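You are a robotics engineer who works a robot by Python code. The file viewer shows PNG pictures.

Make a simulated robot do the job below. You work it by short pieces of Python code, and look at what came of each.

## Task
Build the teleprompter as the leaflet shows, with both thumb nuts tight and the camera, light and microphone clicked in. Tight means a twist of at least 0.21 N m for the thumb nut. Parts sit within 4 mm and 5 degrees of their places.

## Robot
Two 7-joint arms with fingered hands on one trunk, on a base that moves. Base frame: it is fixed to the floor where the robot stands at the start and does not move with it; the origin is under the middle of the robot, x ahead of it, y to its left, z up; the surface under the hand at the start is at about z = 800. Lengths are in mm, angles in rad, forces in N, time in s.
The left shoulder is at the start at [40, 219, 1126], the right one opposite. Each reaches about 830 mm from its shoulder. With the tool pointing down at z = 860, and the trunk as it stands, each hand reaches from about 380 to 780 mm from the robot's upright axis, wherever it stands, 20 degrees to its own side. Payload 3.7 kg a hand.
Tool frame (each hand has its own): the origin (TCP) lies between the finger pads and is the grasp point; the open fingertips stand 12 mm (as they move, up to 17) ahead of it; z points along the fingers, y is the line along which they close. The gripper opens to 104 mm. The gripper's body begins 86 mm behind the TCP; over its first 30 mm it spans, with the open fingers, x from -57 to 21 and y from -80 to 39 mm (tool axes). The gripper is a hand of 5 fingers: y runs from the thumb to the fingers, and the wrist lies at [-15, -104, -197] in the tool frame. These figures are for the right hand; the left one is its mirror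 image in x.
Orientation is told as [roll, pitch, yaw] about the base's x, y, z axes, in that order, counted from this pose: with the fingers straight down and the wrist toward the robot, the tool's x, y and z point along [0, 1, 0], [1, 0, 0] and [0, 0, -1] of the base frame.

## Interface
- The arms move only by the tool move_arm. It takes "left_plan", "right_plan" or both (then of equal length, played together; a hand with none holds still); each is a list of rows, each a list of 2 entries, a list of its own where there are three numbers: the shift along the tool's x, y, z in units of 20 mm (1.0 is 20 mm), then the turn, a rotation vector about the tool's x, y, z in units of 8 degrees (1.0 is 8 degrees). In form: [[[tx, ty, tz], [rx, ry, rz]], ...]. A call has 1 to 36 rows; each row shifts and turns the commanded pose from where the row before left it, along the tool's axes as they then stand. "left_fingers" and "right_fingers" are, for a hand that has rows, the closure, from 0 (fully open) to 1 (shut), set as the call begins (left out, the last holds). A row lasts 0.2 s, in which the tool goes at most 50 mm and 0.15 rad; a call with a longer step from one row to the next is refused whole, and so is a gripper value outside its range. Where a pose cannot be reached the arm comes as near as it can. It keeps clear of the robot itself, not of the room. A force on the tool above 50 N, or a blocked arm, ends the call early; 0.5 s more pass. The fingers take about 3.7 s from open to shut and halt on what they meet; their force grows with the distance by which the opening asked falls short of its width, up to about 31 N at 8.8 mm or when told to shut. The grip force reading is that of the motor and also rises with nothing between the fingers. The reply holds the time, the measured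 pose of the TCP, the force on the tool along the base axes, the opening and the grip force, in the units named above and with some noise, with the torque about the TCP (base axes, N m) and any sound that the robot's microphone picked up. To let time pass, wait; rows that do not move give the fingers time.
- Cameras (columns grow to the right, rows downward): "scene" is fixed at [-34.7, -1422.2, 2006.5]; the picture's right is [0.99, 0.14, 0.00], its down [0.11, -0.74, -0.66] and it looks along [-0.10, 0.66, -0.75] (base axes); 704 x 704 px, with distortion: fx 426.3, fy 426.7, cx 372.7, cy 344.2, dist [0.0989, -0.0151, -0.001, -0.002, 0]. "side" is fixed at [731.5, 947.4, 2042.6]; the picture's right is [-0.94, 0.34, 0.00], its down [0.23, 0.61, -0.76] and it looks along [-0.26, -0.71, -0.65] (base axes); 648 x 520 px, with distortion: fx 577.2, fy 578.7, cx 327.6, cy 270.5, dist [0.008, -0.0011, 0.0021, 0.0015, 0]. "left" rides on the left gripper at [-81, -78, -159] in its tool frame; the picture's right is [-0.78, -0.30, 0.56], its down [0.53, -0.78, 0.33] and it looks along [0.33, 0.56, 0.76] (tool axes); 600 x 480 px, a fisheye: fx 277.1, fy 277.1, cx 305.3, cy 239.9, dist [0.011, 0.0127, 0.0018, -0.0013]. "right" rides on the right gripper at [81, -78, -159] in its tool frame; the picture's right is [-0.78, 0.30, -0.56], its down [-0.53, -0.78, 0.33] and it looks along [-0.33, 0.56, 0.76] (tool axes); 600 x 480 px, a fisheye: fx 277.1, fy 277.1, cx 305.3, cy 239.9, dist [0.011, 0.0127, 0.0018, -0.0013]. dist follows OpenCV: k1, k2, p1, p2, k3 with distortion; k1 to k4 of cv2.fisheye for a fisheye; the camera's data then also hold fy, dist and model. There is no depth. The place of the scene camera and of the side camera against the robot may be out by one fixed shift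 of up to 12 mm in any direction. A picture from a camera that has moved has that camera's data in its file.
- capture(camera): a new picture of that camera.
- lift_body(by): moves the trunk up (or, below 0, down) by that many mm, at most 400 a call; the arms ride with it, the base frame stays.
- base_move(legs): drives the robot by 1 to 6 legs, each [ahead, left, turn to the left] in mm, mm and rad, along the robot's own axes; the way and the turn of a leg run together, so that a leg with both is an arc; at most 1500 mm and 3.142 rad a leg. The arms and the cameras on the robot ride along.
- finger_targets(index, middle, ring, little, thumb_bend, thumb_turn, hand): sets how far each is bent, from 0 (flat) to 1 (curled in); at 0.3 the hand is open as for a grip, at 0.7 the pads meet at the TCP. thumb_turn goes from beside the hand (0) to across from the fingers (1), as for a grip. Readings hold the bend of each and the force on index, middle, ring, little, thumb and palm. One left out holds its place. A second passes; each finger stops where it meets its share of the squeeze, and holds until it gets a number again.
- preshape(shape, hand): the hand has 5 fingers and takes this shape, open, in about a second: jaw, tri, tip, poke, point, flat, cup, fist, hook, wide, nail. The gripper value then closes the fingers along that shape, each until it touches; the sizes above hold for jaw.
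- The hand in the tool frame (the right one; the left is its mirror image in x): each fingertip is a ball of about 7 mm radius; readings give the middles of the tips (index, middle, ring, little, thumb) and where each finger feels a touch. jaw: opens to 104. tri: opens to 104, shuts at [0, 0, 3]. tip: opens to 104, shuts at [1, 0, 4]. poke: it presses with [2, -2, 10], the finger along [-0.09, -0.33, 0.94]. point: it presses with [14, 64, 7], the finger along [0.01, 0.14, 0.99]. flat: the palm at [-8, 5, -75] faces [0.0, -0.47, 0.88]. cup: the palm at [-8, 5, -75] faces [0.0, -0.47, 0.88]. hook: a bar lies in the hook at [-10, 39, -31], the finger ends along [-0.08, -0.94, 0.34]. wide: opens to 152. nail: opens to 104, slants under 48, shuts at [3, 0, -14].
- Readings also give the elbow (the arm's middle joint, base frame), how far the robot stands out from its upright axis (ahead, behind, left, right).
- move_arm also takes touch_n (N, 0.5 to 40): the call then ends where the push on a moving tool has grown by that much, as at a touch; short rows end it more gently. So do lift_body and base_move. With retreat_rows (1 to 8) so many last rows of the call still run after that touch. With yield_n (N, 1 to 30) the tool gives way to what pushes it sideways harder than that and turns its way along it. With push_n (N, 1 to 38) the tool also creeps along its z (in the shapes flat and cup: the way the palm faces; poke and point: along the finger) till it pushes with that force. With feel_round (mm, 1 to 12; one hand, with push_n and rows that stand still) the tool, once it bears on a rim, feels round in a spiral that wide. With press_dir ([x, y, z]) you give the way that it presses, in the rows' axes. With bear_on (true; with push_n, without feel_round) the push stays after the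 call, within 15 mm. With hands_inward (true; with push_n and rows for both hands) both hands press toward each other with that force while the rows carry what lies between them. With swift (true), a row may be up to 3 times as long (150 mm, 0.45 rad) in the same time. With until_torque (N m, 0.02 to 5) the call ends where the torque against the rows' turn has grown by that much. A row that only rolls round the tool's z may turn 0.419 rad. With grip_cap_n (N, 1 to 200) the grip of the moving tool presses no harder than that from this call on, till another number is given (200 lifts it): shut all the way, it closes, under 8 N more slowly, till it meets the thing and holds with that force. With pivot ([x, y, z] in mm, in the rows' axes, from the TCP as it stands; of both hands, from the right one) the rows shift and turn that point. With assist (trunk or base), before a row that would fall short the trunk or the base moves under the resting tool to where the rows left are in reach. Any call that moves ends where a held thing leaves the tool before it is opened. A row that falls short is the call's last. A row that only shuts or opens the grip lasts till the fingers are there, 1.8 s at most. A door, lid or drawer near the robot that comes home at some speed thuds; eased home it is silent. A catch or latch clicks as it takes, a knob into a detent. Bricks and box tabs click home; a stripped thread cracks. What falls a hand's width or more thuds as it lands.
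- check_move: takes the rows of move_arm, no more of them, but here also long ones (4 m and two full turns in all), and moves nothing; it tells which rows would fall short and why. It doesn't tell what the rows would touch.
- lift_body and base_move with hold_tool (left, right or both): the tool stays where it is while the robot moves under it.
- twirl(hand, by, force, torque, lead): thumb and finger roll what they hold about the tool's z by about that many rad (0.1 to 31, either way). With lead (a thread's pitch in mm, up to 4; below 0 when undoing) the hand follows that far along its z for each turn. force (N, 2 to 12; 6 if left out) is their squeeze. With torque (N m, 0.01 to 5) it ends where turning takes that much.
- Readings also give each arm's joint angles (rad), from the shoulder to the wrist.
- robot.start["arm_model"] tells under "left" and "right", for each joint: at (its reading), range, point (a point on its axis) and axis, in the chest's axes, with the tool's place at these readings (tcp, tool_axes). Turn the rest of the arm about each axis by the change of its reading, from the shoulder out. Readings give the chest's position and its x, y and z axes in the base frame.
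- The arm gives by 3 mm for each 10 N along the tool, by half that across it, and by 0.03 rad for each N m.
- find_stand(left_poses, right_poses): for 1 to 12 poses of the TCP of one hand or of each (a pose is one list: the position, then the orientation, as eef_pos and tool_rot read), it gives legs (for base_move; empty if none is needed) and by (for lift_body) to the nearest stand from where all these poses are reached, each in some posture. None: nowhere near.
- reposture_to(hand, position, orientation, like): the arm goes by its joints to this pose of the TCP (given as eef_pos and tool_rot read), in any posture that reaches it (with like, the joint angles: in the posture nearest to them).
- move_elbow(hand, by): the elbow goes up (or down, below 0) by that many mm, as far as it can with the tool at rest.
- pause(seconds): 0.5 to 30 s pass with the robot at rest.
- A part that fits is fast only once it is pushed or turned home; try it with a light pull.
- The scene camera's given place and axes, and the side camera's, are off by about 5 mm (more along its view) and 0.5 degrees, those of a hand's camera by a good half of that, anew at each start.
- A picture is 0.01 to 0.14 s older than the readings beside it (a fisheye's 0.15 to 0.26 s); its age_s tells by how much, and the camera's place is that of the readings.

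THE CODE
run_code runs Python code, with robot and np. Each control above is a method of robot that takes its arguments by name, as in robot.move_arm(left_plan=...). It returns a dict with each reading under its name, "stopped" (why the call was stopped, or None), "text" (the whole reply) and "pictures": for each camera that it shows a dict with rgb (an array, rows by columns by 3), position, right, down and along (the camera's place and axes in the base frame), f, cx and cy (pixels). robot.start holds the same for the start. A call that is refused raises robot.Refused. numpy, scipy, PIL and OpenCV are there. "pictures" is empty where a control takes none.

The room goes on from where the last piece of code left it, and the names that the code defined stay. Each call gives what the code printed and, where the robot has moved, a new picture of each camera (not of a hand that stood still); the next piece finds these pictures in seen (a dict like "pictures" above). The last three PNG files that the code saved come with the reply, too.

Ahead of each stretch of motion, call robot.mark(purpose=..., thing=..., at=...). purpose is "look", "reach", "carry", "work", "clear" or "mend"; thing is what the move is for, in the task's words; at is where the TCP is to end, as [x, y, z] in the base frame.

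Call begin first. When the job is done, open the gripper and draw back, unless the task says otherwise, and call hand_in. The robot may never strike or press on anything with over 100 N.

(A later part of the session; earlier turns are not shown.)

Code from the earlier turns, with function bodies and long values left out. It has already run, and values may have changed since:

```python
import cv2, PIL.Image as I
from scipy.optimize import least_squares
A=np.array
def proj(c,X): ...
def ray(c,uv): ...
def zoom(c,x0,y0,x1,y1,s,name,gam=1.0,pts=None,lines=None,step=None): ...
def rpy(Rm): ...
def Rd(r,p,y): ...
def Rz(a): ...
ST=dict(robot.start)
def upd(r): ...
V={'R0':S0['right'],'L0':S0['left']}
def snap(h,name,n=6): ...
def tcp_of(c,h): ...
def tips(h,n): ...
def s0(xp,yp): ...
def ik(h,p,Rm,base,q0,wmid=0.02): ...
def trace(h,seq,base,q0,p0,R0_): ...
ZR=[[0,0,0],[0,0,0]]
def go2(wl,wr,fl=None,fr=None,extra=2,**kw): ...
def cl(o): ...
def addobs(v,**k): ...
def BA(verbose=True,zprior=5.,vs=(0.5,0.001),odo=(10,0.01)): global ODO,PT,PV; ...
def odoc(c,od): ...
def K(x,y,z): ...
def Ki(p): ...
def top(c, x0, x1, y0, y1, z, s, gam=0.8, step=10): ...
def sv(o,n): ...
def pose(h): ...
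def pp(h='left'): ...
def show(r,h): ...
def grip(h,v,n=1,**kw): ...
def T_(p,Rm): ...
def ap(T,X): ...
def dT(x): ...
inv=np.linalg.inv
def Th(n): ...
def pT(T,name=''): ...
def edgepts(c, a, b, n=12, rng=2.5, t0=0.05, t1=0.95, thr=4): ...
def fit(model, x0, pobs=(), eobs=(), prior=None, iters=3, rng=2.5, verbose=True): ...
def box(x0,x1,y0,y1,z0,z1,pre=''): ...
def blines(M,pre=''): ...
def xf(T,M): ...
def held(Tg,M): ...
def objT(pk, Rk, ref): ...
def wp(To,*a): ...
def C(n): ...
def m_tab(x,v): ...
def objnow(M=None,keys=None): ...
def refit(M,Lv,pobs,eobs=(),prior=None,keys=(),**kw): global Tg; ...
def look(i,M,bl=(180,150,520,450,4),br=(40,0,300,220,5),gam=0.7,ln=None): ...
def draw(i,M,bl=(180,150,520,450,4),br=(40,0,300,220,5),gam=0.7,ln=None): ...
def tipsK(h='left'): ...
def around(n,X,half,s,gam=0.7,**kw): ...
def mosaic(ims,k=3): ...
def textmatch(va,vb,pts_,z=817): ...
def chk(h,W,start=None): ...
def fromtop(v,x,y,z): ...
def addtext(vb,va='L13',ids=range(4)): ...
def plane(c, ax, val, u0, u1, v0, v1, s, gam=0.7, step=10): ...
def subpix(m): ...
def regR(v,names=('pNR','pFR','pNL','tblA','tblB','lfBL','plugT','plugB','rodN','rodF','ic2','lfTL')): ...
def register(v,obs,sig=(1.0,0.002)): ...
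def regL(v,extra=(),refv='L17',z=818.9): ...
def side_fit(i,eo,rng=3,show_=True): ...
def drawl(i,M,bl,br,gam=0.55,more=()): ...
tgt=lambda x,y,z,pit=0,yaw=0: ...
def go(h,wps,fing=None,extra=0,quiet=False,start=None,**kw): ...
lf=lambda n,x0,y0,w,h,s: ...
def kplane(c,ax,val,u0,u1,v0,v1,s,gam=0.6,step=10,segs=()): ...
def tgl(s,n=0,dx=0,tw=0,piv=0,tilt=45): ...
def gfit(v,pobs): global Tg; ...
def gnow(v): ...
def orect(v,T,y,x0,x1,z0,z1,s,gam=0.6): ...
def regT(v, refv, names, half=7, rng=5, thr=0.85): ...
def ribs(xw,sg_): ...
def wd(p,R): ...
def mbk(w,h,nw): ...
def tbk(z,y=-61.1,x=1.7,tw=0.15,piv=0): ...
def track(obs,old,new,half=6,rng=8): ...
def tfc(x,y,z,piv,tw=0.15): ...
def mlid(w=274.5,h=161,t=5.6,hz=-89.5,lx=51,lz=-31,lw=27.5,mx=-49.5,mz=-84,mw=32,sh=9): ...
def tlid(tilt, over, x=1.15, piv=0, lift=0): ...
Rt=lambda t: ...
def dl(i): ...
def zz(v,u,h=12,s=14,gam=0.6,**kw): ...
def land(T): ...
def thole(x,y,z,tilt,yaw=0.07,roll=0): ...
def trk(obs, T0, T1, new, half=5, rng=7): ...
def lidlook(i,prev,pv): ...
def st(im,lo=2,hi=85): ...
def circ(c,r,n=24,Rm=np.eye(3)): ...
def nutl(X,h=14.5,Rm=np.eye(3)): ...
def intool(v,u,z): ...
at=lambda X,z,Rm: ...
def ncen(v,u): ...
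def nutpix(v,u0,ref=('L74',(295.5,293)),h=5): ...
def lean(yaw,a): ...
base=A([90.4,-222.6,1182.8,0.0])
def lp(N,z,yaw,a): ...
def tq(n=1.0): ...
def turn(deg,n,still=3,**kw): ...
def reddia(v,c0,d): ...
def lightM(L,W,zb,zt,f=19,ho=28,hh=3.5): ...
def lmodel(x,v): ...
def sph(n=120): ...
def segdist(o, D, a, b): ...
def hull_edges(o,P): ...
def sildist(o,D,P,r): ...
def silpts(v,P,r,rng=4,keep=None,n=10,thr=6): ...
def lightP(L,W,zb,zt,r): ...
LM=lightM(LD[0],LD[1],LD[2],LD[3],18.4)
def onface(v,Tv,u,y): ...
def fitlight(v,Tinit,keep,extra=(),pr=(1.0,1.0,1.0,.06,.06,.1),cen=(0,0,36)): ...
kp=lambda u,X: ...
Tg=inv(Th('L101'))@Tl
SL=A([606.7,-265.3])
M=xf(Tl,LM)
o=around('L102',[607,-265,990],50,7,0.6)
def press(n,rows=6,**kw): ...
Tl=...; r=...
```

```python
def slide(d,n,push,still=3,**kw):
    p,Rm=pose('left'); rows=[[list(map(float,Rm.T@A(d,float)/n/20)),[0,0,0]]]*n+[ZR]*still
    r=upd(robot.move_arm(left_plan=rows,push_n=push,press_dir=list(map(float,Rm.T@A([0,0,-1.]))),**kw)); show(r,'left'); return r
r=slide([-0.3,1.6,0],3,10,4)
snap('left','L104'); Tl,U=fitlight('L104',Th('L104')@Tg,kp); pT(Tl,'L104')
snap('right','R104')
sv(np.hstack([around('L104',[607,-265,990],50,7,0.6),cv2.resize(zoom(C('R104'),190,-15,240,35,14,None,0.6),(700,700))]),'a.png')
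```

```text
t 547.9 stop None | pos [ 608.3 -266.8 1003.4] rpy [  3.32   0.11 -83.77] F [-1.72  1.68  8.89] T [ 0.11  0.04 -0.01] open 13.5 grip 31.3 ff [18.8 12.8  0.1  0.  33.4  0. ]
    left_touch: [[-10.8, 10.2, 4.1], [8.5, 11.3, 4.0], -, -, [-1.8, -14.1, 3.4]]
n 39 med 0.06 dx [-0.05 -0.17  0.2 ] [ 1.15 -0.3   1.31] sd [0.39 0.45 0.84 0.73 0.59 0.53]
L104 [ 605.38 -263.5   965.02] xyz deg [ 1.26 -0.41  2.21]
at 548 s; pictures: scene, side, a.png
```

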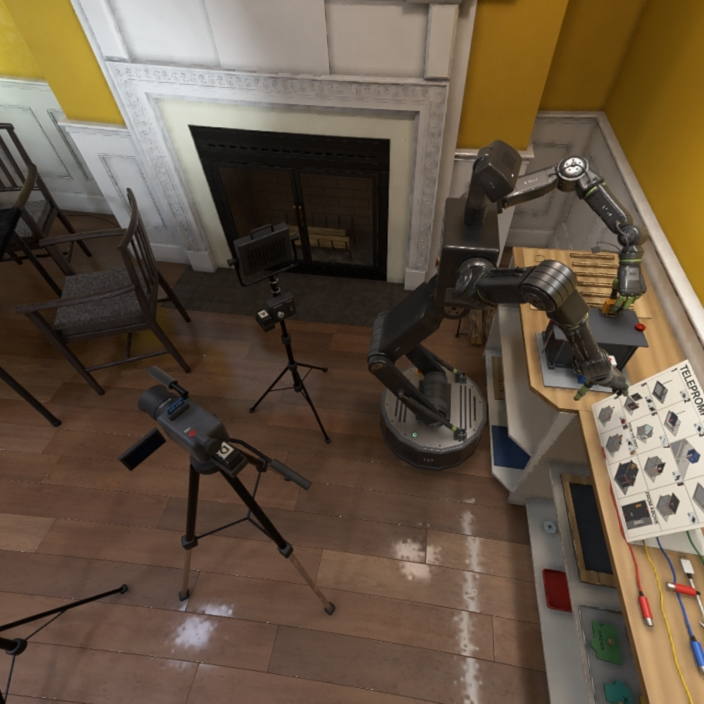

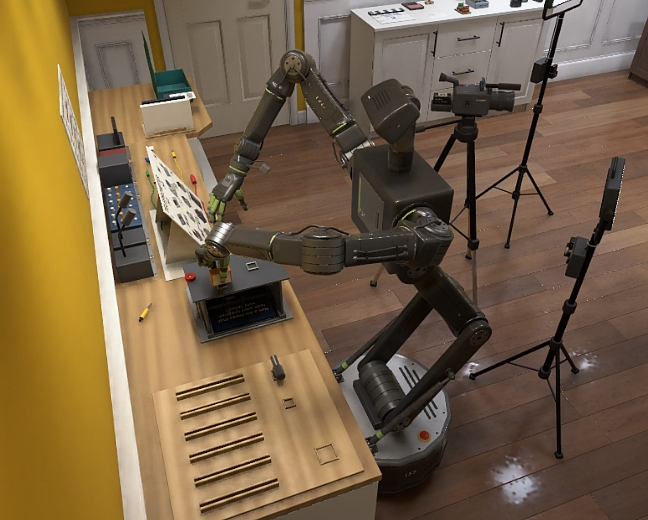

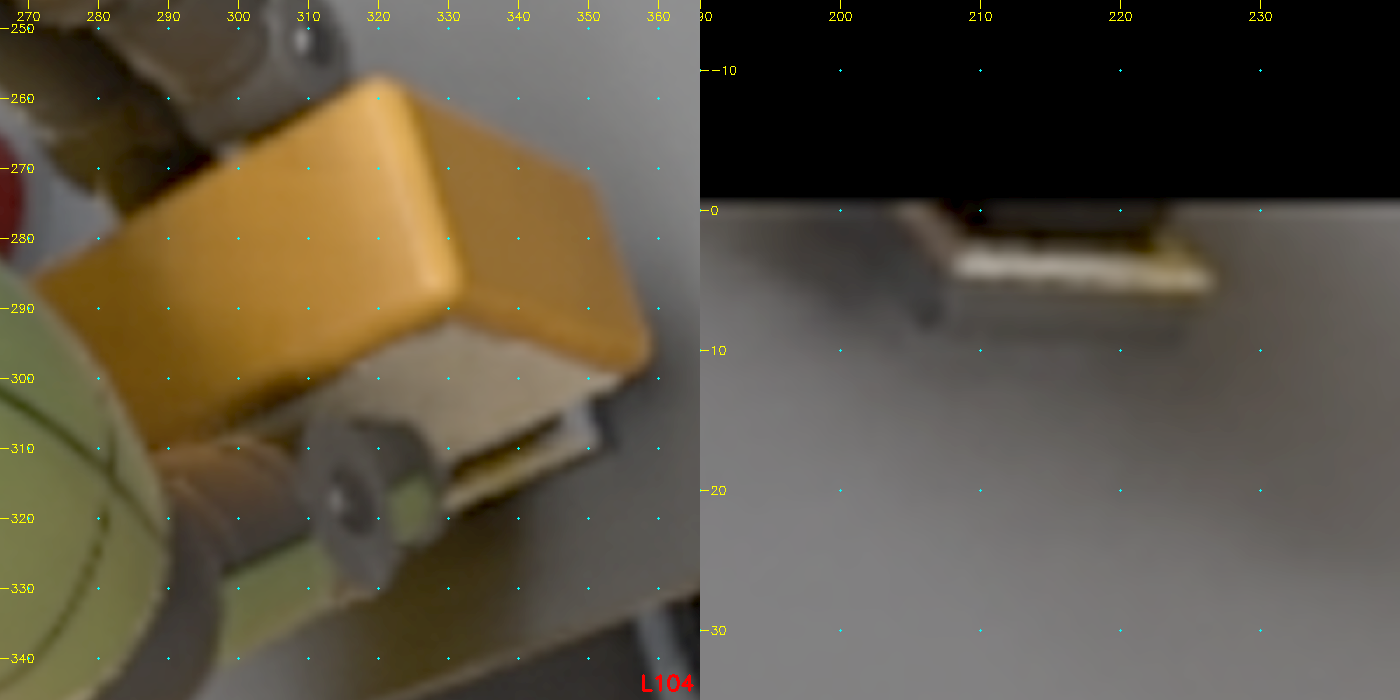

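```python
r=slide([-0.5,0.5,0],2,19,7)
snap('left','L105'); Tl,U=fitlight('L105',Th('L105')@Tg,kp); pT(Tl,'L105')
snap('right','R105')
sv(np.hstack([around('L105',[607,-265,990],50,7,0.6),cv2.resize(zoom(C('R105'),190,-15,240,35,14,None,0.6),(700,700))]),'a.png')
```

```text
t 549.9 stop None | pos [ 605.9 -267.1 1000.3] rpy [  3.55  -0.11 -83.59] F [-1.95  2.74 17.25] T [ 0.14  0.11 -0.04] open 15.2 grip 31.5 ff [15.5 15.1  0.   0.1 34.   0. ]
    left_touch: [[-7.8, 10.3, 3.9], [8.7, 11.4, 2.9], -, -, [-1.4, -13.9, 1.9]]
    heard: snap
n 38 med 0.12 dx [ 1.35 -0.06  0.88] [1.61 0.94 1.82] sd [0.53 0.61 1.14 0.78 0.65 0.63]
L105 [ 606.41 -263.74  962.48] xyz deg [1.39 0.55 2.79]
at 550 s; pictures: scene, left, side, a.png
```

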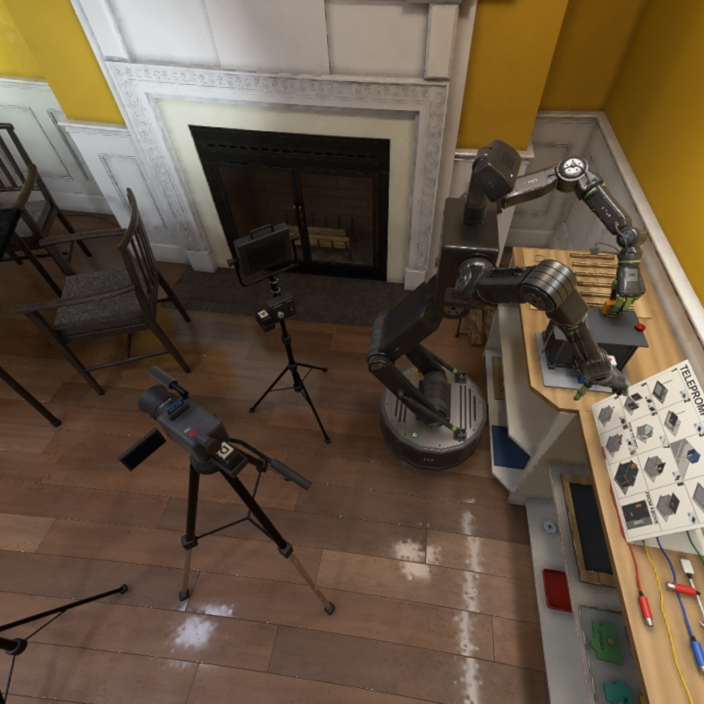

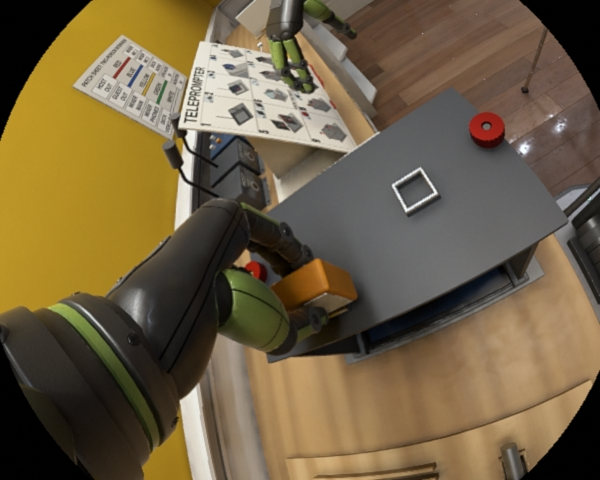

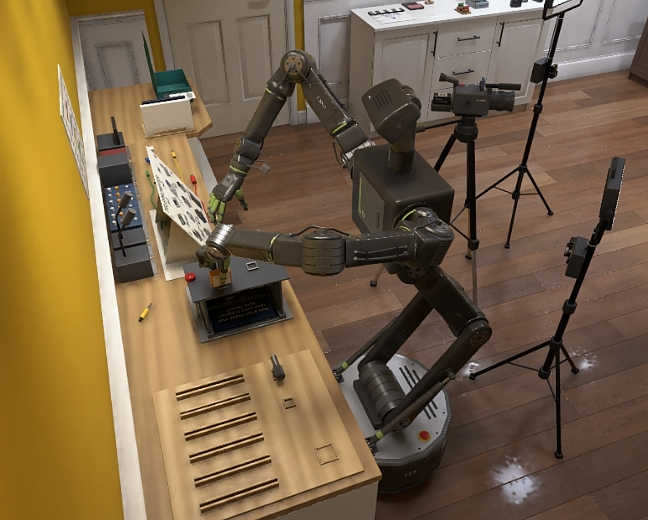

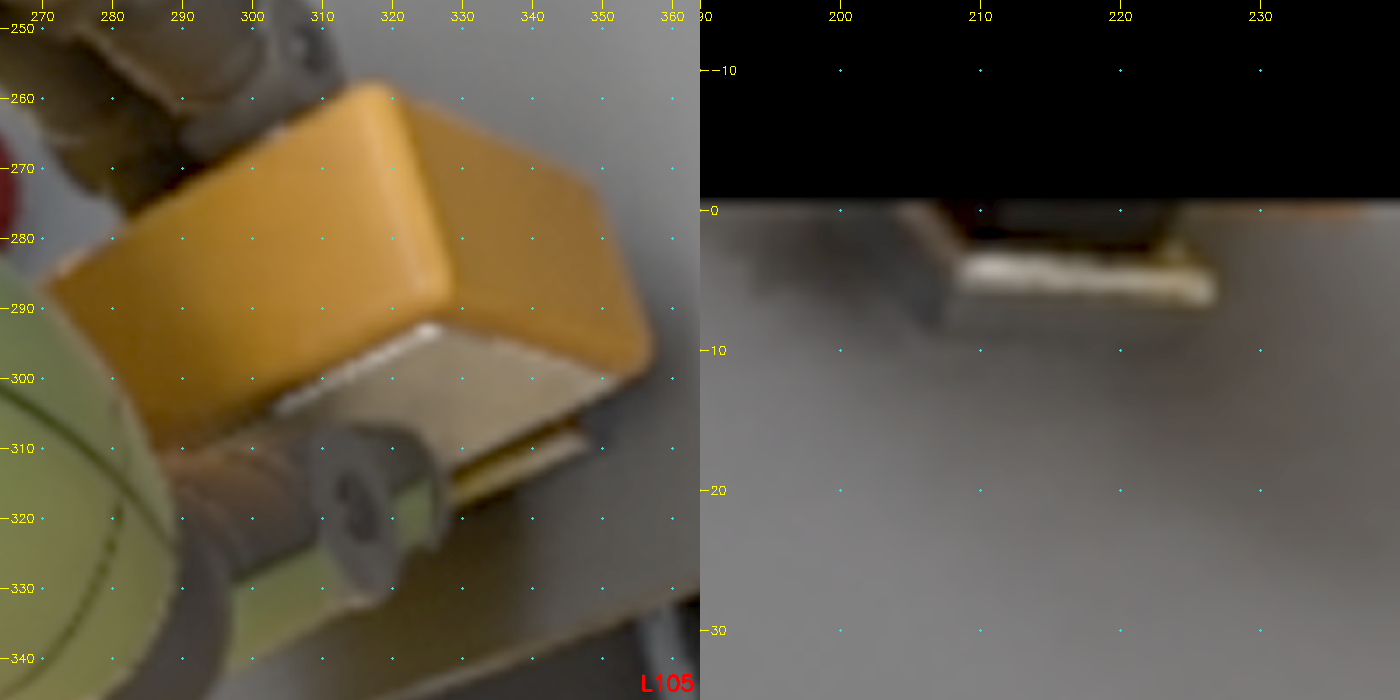

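```python
def pull(n=4.5,rows=8):
    p,Rm=pose('left'); r=upd(robot.move_arm(left_plan=[ZR]*rows,push_n=n,press_dir=list(map(float,Rm.T@A([0,0,1.]))))); show(r,'left'); print(r['left_contact_force']); return r
r=pull()
snap('left','L106'); Tl,U=fitlight('L106',Th('L106')@Tg,kp); pT(Tl,'L106')
print(ST['left_joint angles'])
```

```text
t 551.7 stop None | pos [ 606.6 -266.2 1003. ] rpy [  3.15   0.17 -83.71] F [-1.8  -0.07 -2.26] T [-0.05  0.09 -0.1 ] open 14.4 grip 30.8 ff [15.2 13.5  0.1  0.1 29.   0. ]
    left_touch: [[-8.3, 9.9, 3.4], [8.7, 11.0, 4.0], -, -, [0.0, -12.6, 2.0]]
[-3.4, -0.1, -4.3]
n 39 med 0.07 dx [0.84 0.08 0.45] [0.5  0.26 3.11] sd [0.44 0.5  0.93 0.74 0.61 0.56]
L106 [ 605.97 -263.87  964.95] xyz deg [0.61 0.29 3.86]
[1.916, 0.255, -2.059, 1.374, -0.757, 0.705, 2.402]
at 552 s; pictures: scene, left, side
```

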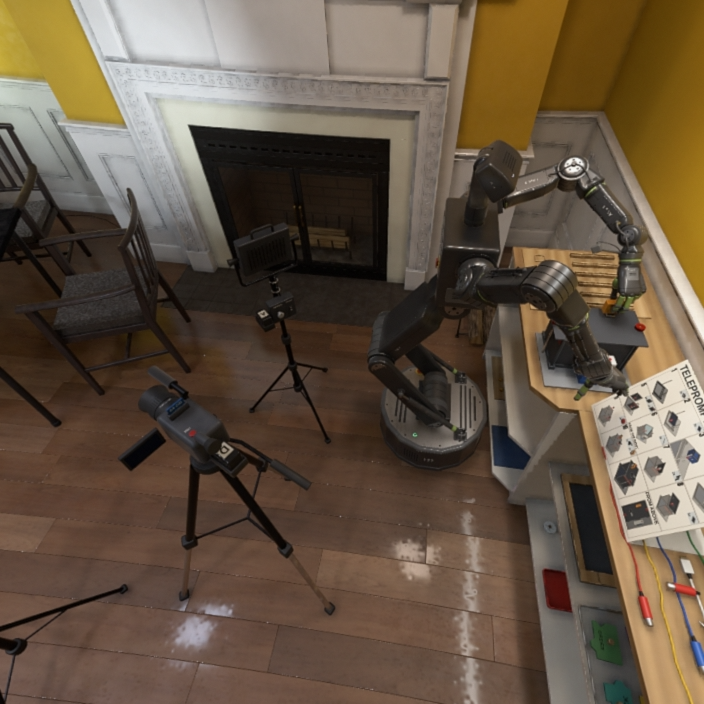

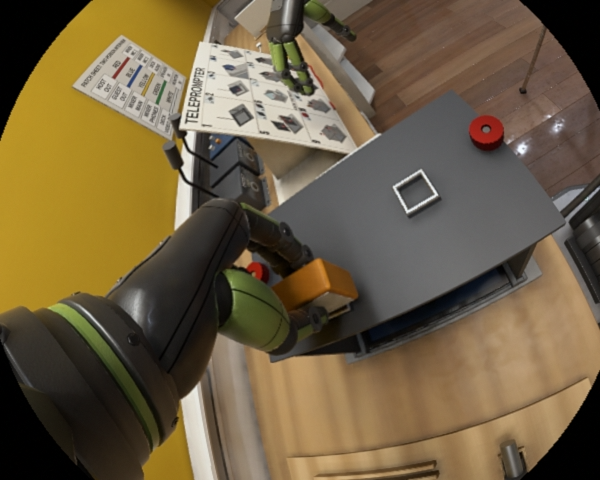

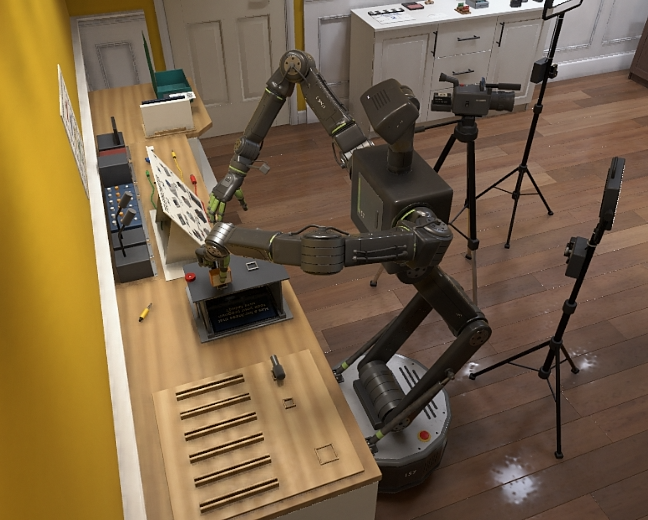

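```python
snap('right','R106')
sv(np.vstack([np.hstack([zoom(C(v),315,280,365,330,10,None,0.6) for v in ('L104','L105','L106')]),np.hstack([zoom(C(v),190,-5,240,20,10,None,0.6) for v in ('R104','R105','R106')]),np.hstack([plane(C(v),2,967.7,482,532,-344,-294,10) for v in ('L104','L105','L106')])]),'a.png')
for v in ('L104','L105','L106'): print(V[v]['pose'][0],np.degrees(rpy(V[v]['pose'][1])))
```

```text
[ 606.91 -265.97 1004.21] [  3.34   0.14 -83.7 ]
[ 607.15 -266.39 1001.  ] [  3.6   -0.23 -83.65]
[ 607.06 -266.18 1003.89] [  3.21   0.14 -83.86]
at 552 s; pictures: a.png
```

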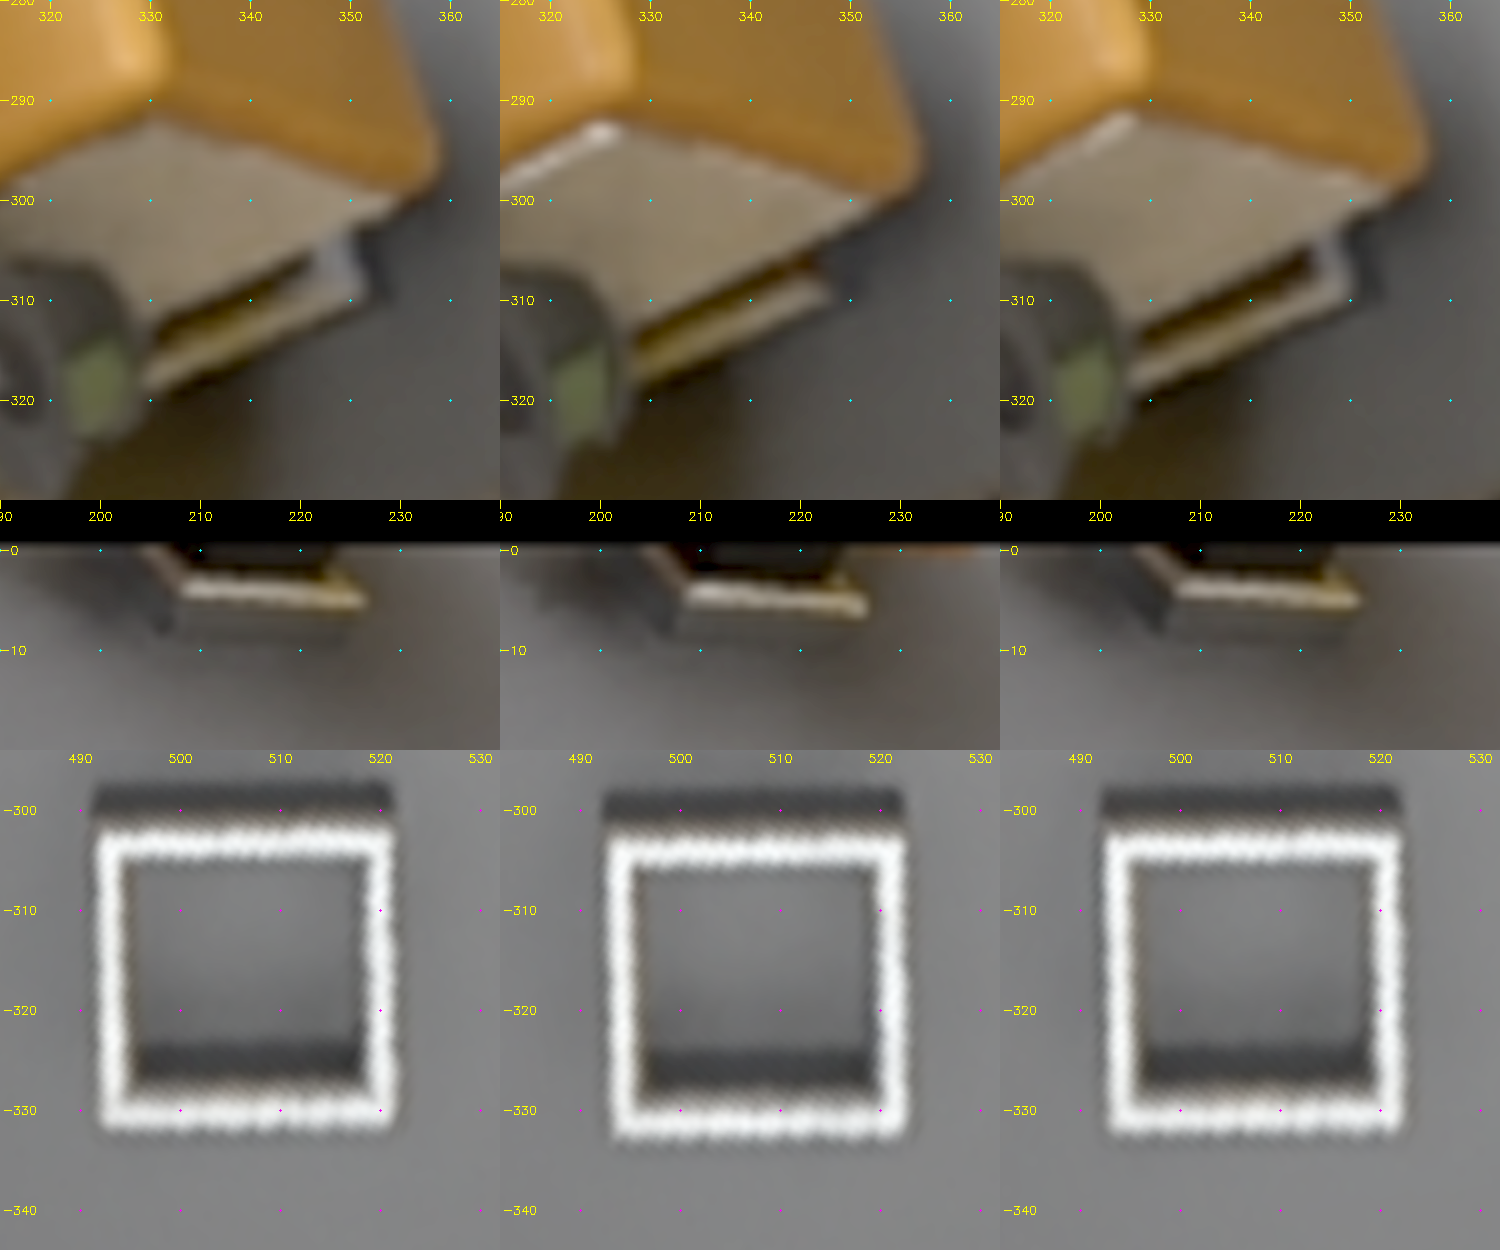

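```python
p,Rm=pose('left'); ax=Rm.T@A([0,0,-1.0])
rows=[[list(map(float,Rm.T@A([-0.8,0.2,0])/3/20)),list(map(float,ax*2.8/3/8))]]*3+[ZR]*6
r=upd(robot.move_arm(left_plan=rows,push_n=18,press_dir=list(map(float,ax)))); show(r,'left'); print(r['left_contact_force'])
snap('left','L107'); Tl,U=fitlight('L107',Th('L107')@Tg,kp); pT(Tl,'L107'); snap('right','R107')
sv(np.vstack([np.hstack([zoom(C(v),315,280,365,330,10,None,0.6) for v in ('L105','L106','L107')]),np.hstack([zoom(C(v),190,-5,240,20,10,None,0.6) for v in ('R105','R106','R107')])]),'a.png')
```

```text
t 553.7 stop None | pos [ 606.5 -266.1 1000.2] rpy [  3.78  -0.23 -86.06] F [-3.67  2.89 16.25] T [0.11 0.12 0.04] open 15.0 grip 31.2 ff [16.5 13.9  0.1  0.1 33.8  0.1]
    left_touch: [[-7.9, 9.7, 3.1], [9.1, 11.4, 2.3], -, -, [-0.3, -14.9, 1.7]]
[-4.3, 3.2, 16.1]
n 38 med 0.07 dx [ 1.12 -0.26  0.96] [1.28 1.58 4.02] sd [0.55 0.63 1.17 0.79 0.64 0.58]
L107 [ 605.61 -263.35  961.41] xyz deg [0.99 0.98 2.5 ]
at 554 s; pictures: scene, left, side, a.png
```

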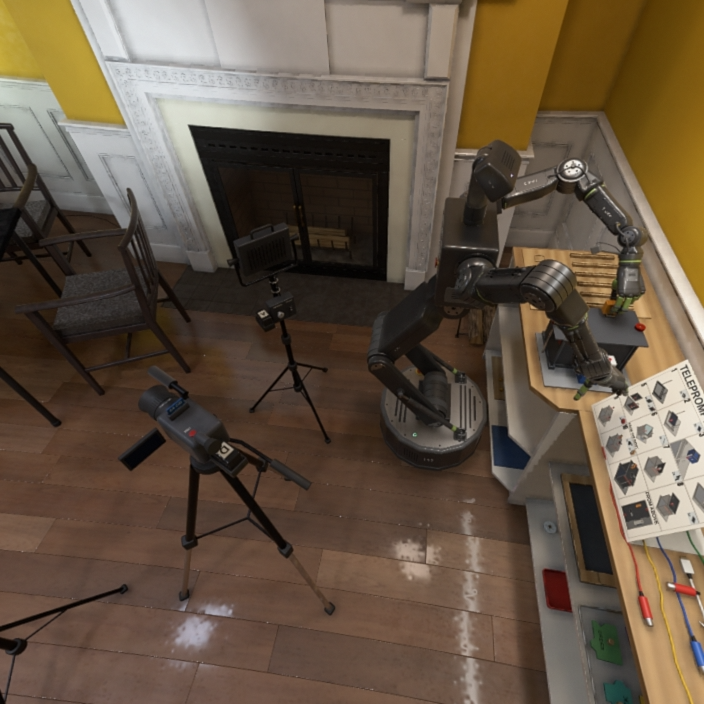

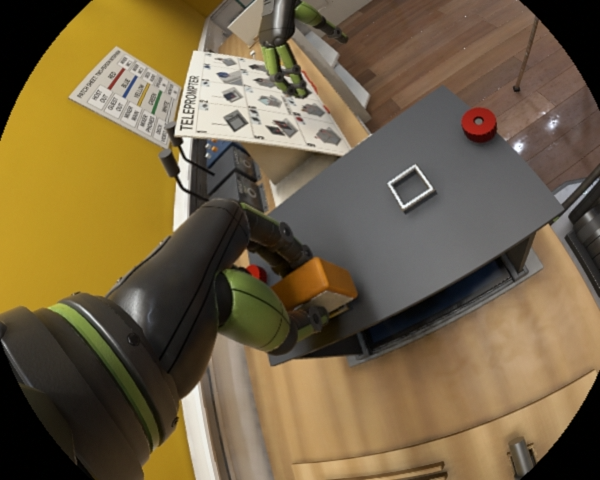

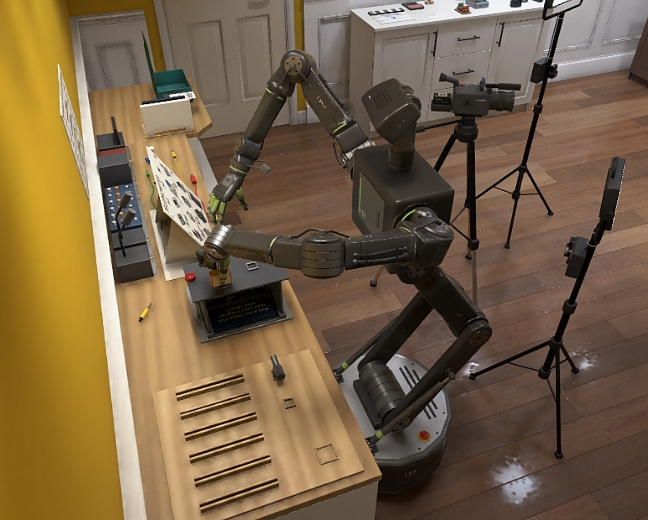

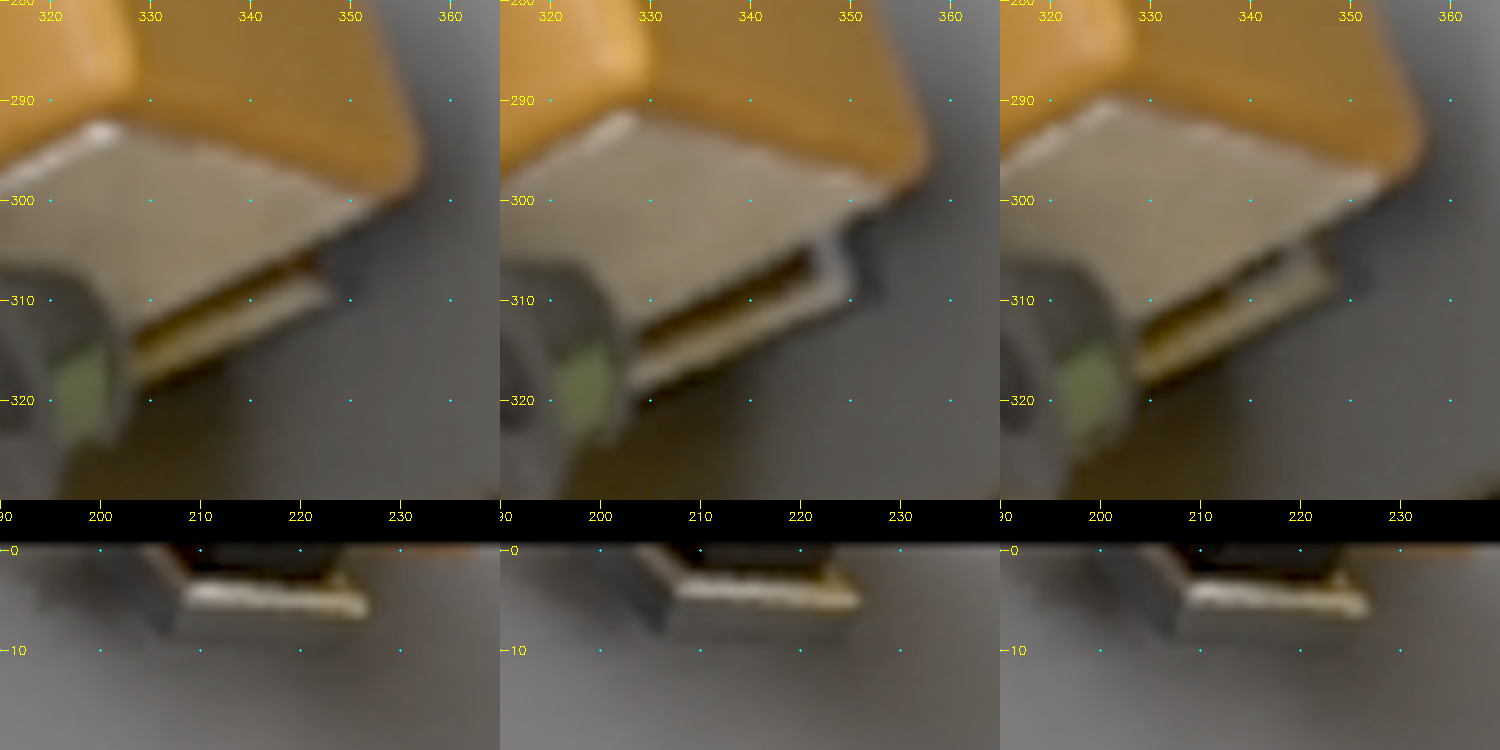

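```python
robot.mark(purpose="clear",thing="light",at=[600,-255,1050])
r=press(2,3)
r=grip('left',cl(48),3)
pa,Ra=pose('left')
r=go('left',[(pa+[0,0,36],Ra,12,0.1),(pa+[-5,12,52],Rd(0,0,-82),25,0.1)],extra=1)
snap('left','L108'); snap('right','R108')
Tl,U=fitlight('L108',Tl,lambda u,X: X[1]<-252.5 and u[0]>293,pr=(2,2,2,.06,.06,.1)); pT(Tl,'L108')
M=xf(Tl,LM)
sv(np.hstack([around('L108',[607,-265,995],60,6,0.6,lines=blines(M,'b')+blines(M,'f')),cv2.resize(zoom(C('R108'),190,-15,240,35,14,None,0.6),(720,720))]),'a.png')
qq=A(ST['left_joint angles']); pa,Ra=pose('left'); print(qq)
chk('left',[([570,-170,1040],Rd(0,0,-60)),([540,-90,970],Rd(0,0,-30)),([520,-30,885],Rd(0,0,0)),([520,-30,840],Rd(0,0,0)),([515,-150,1020],Rd(0,0,0)),([507,-310,1000],Rd(0,0,0))])
```

```text
t 554.5 stop None | pos [ 607.8 -266.6 1000.3] rpy [  3.5    0.   -86.29] F [-3.02  1.72  8.71] T [0.   0.1  0.06] open 14.9 grip 30.4 ff [16.7 13.9  0.   0.  30.9  0. ]
    left_touch: [[-8.5, 10.1, 4.1], [8.8, 11.5, 3.6], -, -, [-0.5, -13.9, 2.1]]
t 556.3 stop None | pos [ 607.2 -266.   997.1] rpy [  3.44   0.06 -86.4 ] F [-0.14  0.11  0.95] T [0.02 0.02 0.  ] open 48.6 grip 0.0 ff [0.  0.  0.1 0.  0.1 0. ]
t 557.8 stop None | pos [ 602.5 -254.9 1048.9] rpy [  0.     0.   -82.39] F [ 0.4 -0.4  0.2] T [-0.01  0.   -0.02] open 48.6 grip 0.0 ff [0.  0.1 0.  0.  0.  0. ]
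n 66 med 0.06 dx [ 0.97 -3.21 -1.34] [ 0.45 -0.04 -0.68] sd [0.29 0.26 0.6  0.31 0.57 0.28]
L108 [ 606.71 -266.21  960.  ] xyz deg [1.43 0.95 1.82]
[ 1.98  0.29 -2.02  1.36 -0.7   0.82  2.43]
left hand would fall short: row 3, 4, 5, 6 (row 3: joint 5, 6, 7 at its end (1 is at the shoulder); short by 79.0 mm and 0.401 rad; another posture of the arm reaches the last pose; with assist the robot looks for a place from which the rows are in reach)
at 558 s; pictures: scene, left, side, a.png
```

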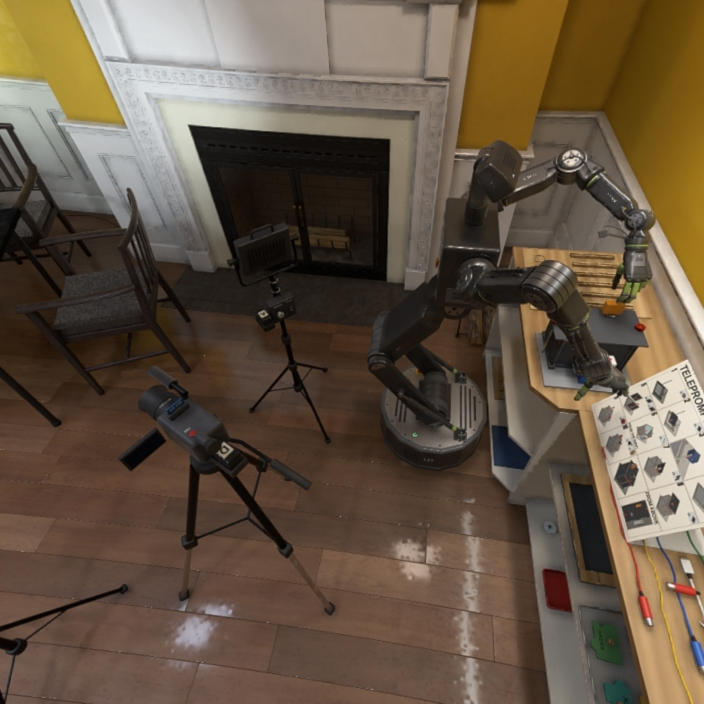

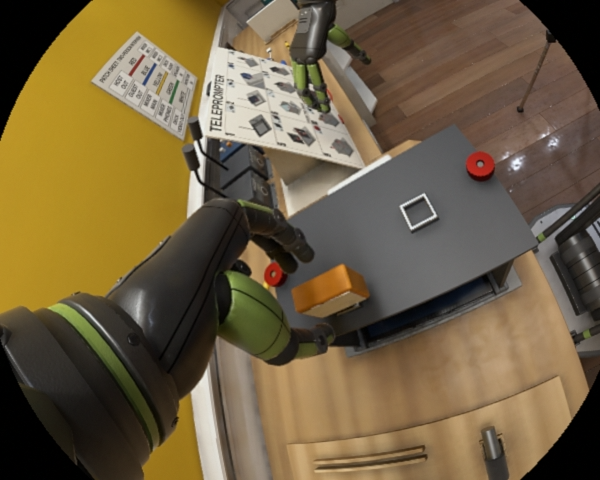

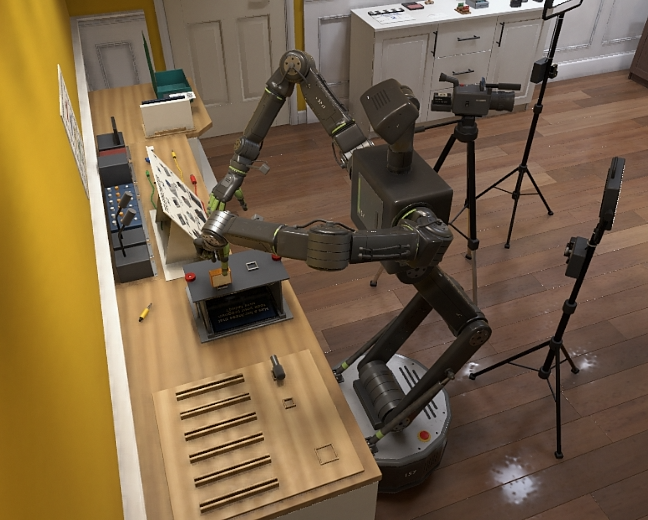

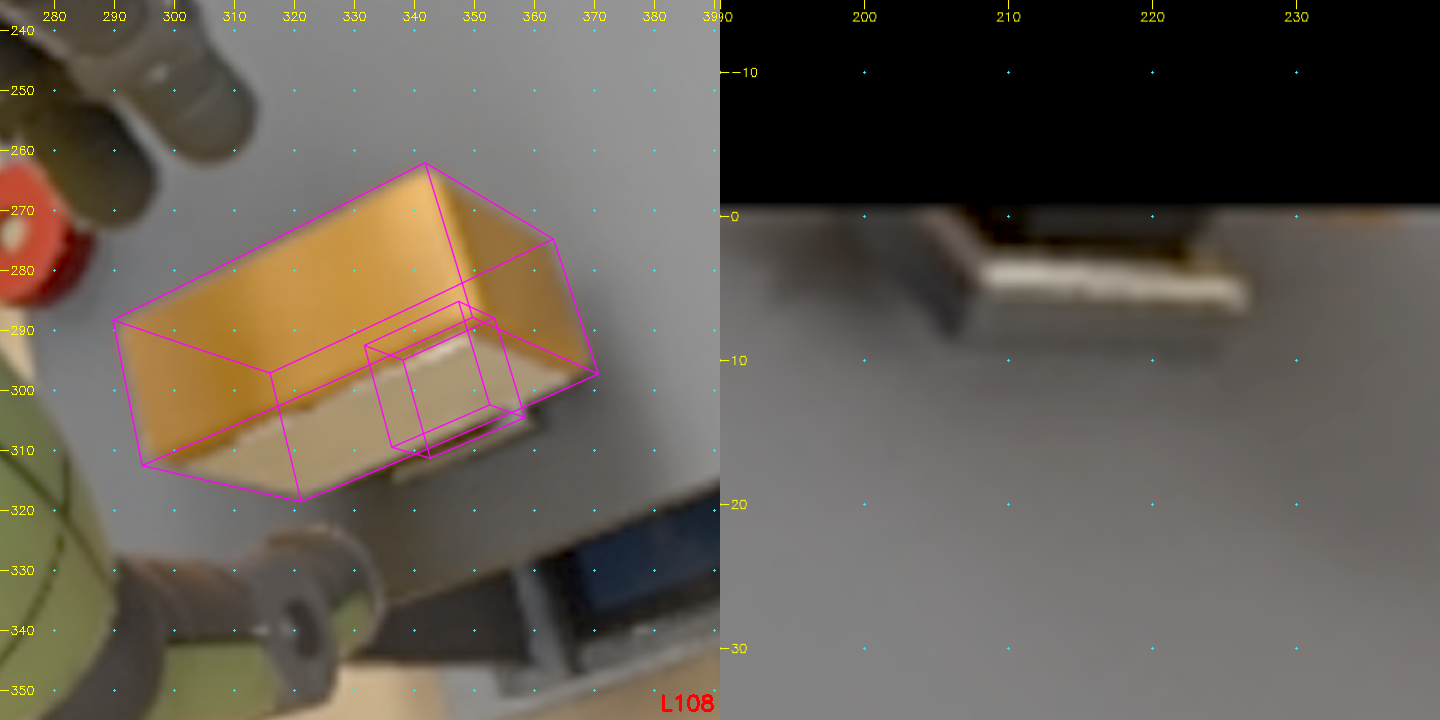

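```python
W=[([570,-170,1040],Rd(0,0,-110)),([540,-90,970],Rd(0,0,-145)),([520,-30,885],Rd(0,0,-180)),([520,-30,840],Rd(0,0,-180)),([515,-150,1020],Rd(0,0,-180)),([507,-310,1020],Rd(0,0,-180)),([507,-310,990],Rd(0,0,-186))]
trace('left',[(str(i),*w) for i,w in enumerate(W)],base,qq,pa,Ra)
chk('left',W)
```

```text
0            [ 1.72  0.5  -1.65  1.36 -0.86  1.3   2.  ] err 0.0 0.0 worst 0.0 margin 0.71 elbow [ 413.  131. 1227.]
1            [ 1.68  0.53 -1.82  1.31 -0.8   1.57  1.31] err 0.0 0.0 worst 0.0 margin 0.44 elbow [ 410.  142. 1210.]
2            [ 1.61  0.5  -2.    1.31 -0.98  1.68  0.71] err 0.0 0.0 worst 0.0 margin 0.33 elbow [ 415.  132. 1188.]
3            [ 1.5   0.48 -1.96  1.24 -1.06  1.64  0.69] err 0.0 0.0 worst 0.0 margin 0.36 elbow [ 417.  126. 1155.]
4            [ 1.89  0.22 -2.01  1.25 -0.65  1.76  0.9 ] err 0.0 0.0 worst 0.0 margin 0.25 elbow [ 428.   50. 1275.]
5            [ 1.76 -0.24 -1.86  0.76 -0.66  1.85  1.01] err 0.0 0.1 worst 0.1 margin 0.16 elbow [ 427.  -97. 1236.]
6            [ 1.7  -0.28 -1.88  0.72 -0.73  1.87  0.9 ] err 0.1 0.1 worst 0.1 margin 0.13 elbow [ 426. -108. 1217.]
every row is in reach
at 558 s; pictures: scene, side
```

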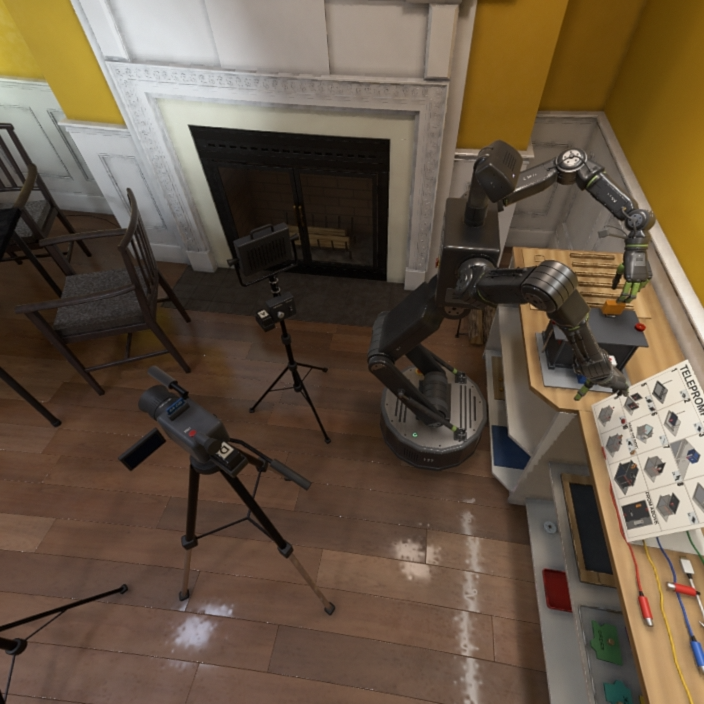

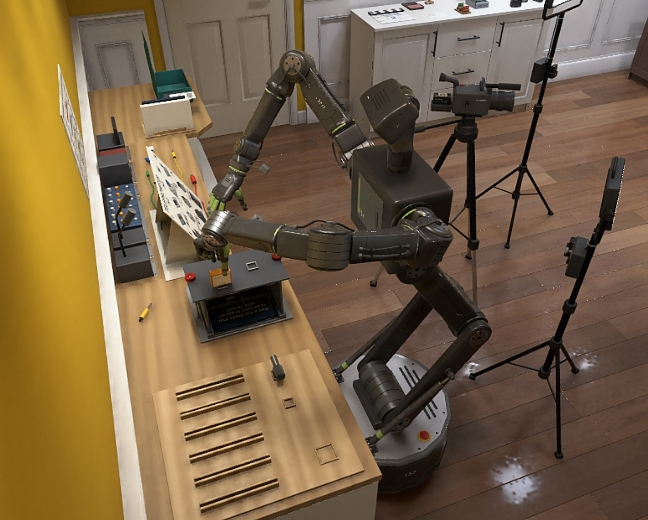

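```python
def ring(y,r,h,n=28): t=np.linspace(0,2*np.pi,n,endpoint=False); return np.c_[r*np.cos(t),np.full(n,y),h+r*np.sin(t)]
def micP(h,rf,y0,y1,rt,y2,rr=5.0):
    foam=np.vstack([ring(y0,rf-1,h),ring(y0+1,rf,h)]+[ring(y1-rr+rr*np.sin(a),rf-rr+rr*np.cos(a),h) for a in np.linspace(0,np.pi/2,4)])
    tube=np.vstack([ring(y2,rt,h),ring(y0,rt,h)]); return foam,tube
def silpts2(v,P,rng,keep,thr=8):
    c=C(v); im=c['rgb'].astype(np.float32); U=proj(c,P); o=c['position']; E=hull_edges(o,P); out=[]; acc=0; cen=U.mean(0)
    for a,b in E:
        ua,ub=proj(c,[a,b]); L=np.linalg.norm(ub-ua)
        if L<1e-3: continue
        d=A([(ub-ua)[1],-(ub-ua)[0]])/L; d*=np.sign(d@(ua-cen))
        while acc<L:
            X=a+(b-a)*acc/L; u=proj(c,X)[0]; acc+=2.5
            if not(4<u[0]<595 and 4<u[1]<475) or not keep(u,X): continue
            s=np.arange(-rng,rng+.01,.25); Q=(u+s[:,None]*d).astype(np.float32)
            g=cv2.remap(im,Q[None,:,0].copy(),Q[None,:,1].copy(),cv2.INTER_CUBIC)[0]; gr=np.linalg.norm(g[4:]-g[:-4],axis=1); i=gr.argmax()
            if gr[i]>thr and 0<i<len(gr)-1:
                w=np.clip(gr-0.6*gr[i],0,None)*(abs(np.arange(len(gr))-i)<6); out.append(u+d*(s[2:-2]@w/w.sum()))
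        acc-=L
    return A(out).reshape(-1,2)
vs=['L12','L14','L44','L82','L84','L62','L42']
M0=A([520.3,-36,808]); md=A([29,13.5,-6,39,10,-47.]); myaw=0.5; mo=np.zeros((len(vs),3))
HP={'L82':[((-1,1),(510.5,216)),((-1,-1),(543,191))],'L14':[((1,1),(454,339.5)),((1,-1),(470,385.5))],'L62':[((1,1),(72.5,87)),((1,-1),(99,105))],'L12':[((1,1),(155,117)),((1,-1),(169.5,135.5))],'L44':[((1,1),(465.5,168))]}
hw=16; dxm=0
for it in range(4):
    S_={}
    for v,of in zip(vs,mo):
        Tv=T_(M0+of+[dxm,0,0],Rz(myaw)); F_,Tb=micP(*md)
        S_[v]=(silpts2(v,ap(Tv,F_),6 if it<2 else 2,lambda u,X: ap(inv(Tv),X)[1]>md[2]+2),silpts2(v,ap(Tv,Tb),6 if it<2 else 2,lambda u,X: ap(inv(Tv),X)[1]<md[2]-10))
    def f(x):
        Ps=micP(*x[:6]); of=x[9:].reshape(-1,3); rr=[]
        for v,o_ in zip(vs,of):
            c=C(v); Tv=T_(M0+o_+[x[8],0,0],Rz(x[6]))
            for P,U in zip(Ps,S_[v]):
                if len(U): rr.append(sildist(c['position'],ray(c,U),ap(Tv,P),0))
            for (sx,sy),u in HP.get(v,[]): rr.append((proj(c,M0+o_+Rz(0.5)@[sx*x[7],sy*x[7],0])[0]-u))
        return np.r_[np.concatenate(rr),of.ravel()*0.6]
    s=least_squares(f,np.r_[md,myaw,hw,dxm,mo.ravel()],loss='soft_l1',f_scale=0.4,diff_step=None,max_nfev=8); md=s.x[:6]; myaw,hw,dxm=s.x[6:9]; mo=s.x[9:].reshape(-1,3)
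    print(md,myaw,hw,dxm,np.median(abs(s.fun)))
print(mo.round(1).tolist())
def miclines(v,Tv,f=22.4,fh=20):
    o=C(v)['position']; L=[]
    for P in micP(*md): L+=hull_edges(o,ap(Tv,P))
    return L+blines(xf(Tv,box(-f/2,f/2,-f/2,f/2,0,fh,'f')),'f')
sv(mosaic([around(v,[520,-38,828],h,s,0.6,lines=miclines(v,T_(M0+mo[vs.index(v)]+[dxm,0,0],Rz(myaw)))) for v,h,s in [('L12',40,7),('L44',56,5),('L42',35,8),('L14',70,4),('L82',70,4),('L62',56,5)]],3),'b.png')
```

```text
[ 29.64  13.12  -6.    38.2    9.02 -45.01] 0.8286987580157702 15.974737294299047 0.02996770165326168 0.26412959730904073
[ 30.38  12.97   0.35  38.06   8.78 -44.21] 0.713357426825835 15.917486002266681 0.05190585402925385 0.14788597393582847
[ 30.21  12.97  -0.17  38.23   8.94 -44.7 ] 0.623502485245583 16.03341788081623 -0.06049970677752698 0.11790957759501632
[ 30.2   12.97  -7.81  38.26   8.94 -44.8 ] 0.6300939424521065 16.04220762618522 -0.08373306630575657 0.11695853068394511
[[-0.6, -0.1, 0.9], [-0.3, -0.3, 0.1], [0.4, -0.1, -0.3], [0.6, -0.1, 0.1], [-0.6, 0.3, -0.1], [-0.8, 0.2, 0.6], [-0.2, 0.1, -0.0]]
at 558 s; pictures: b.png
```

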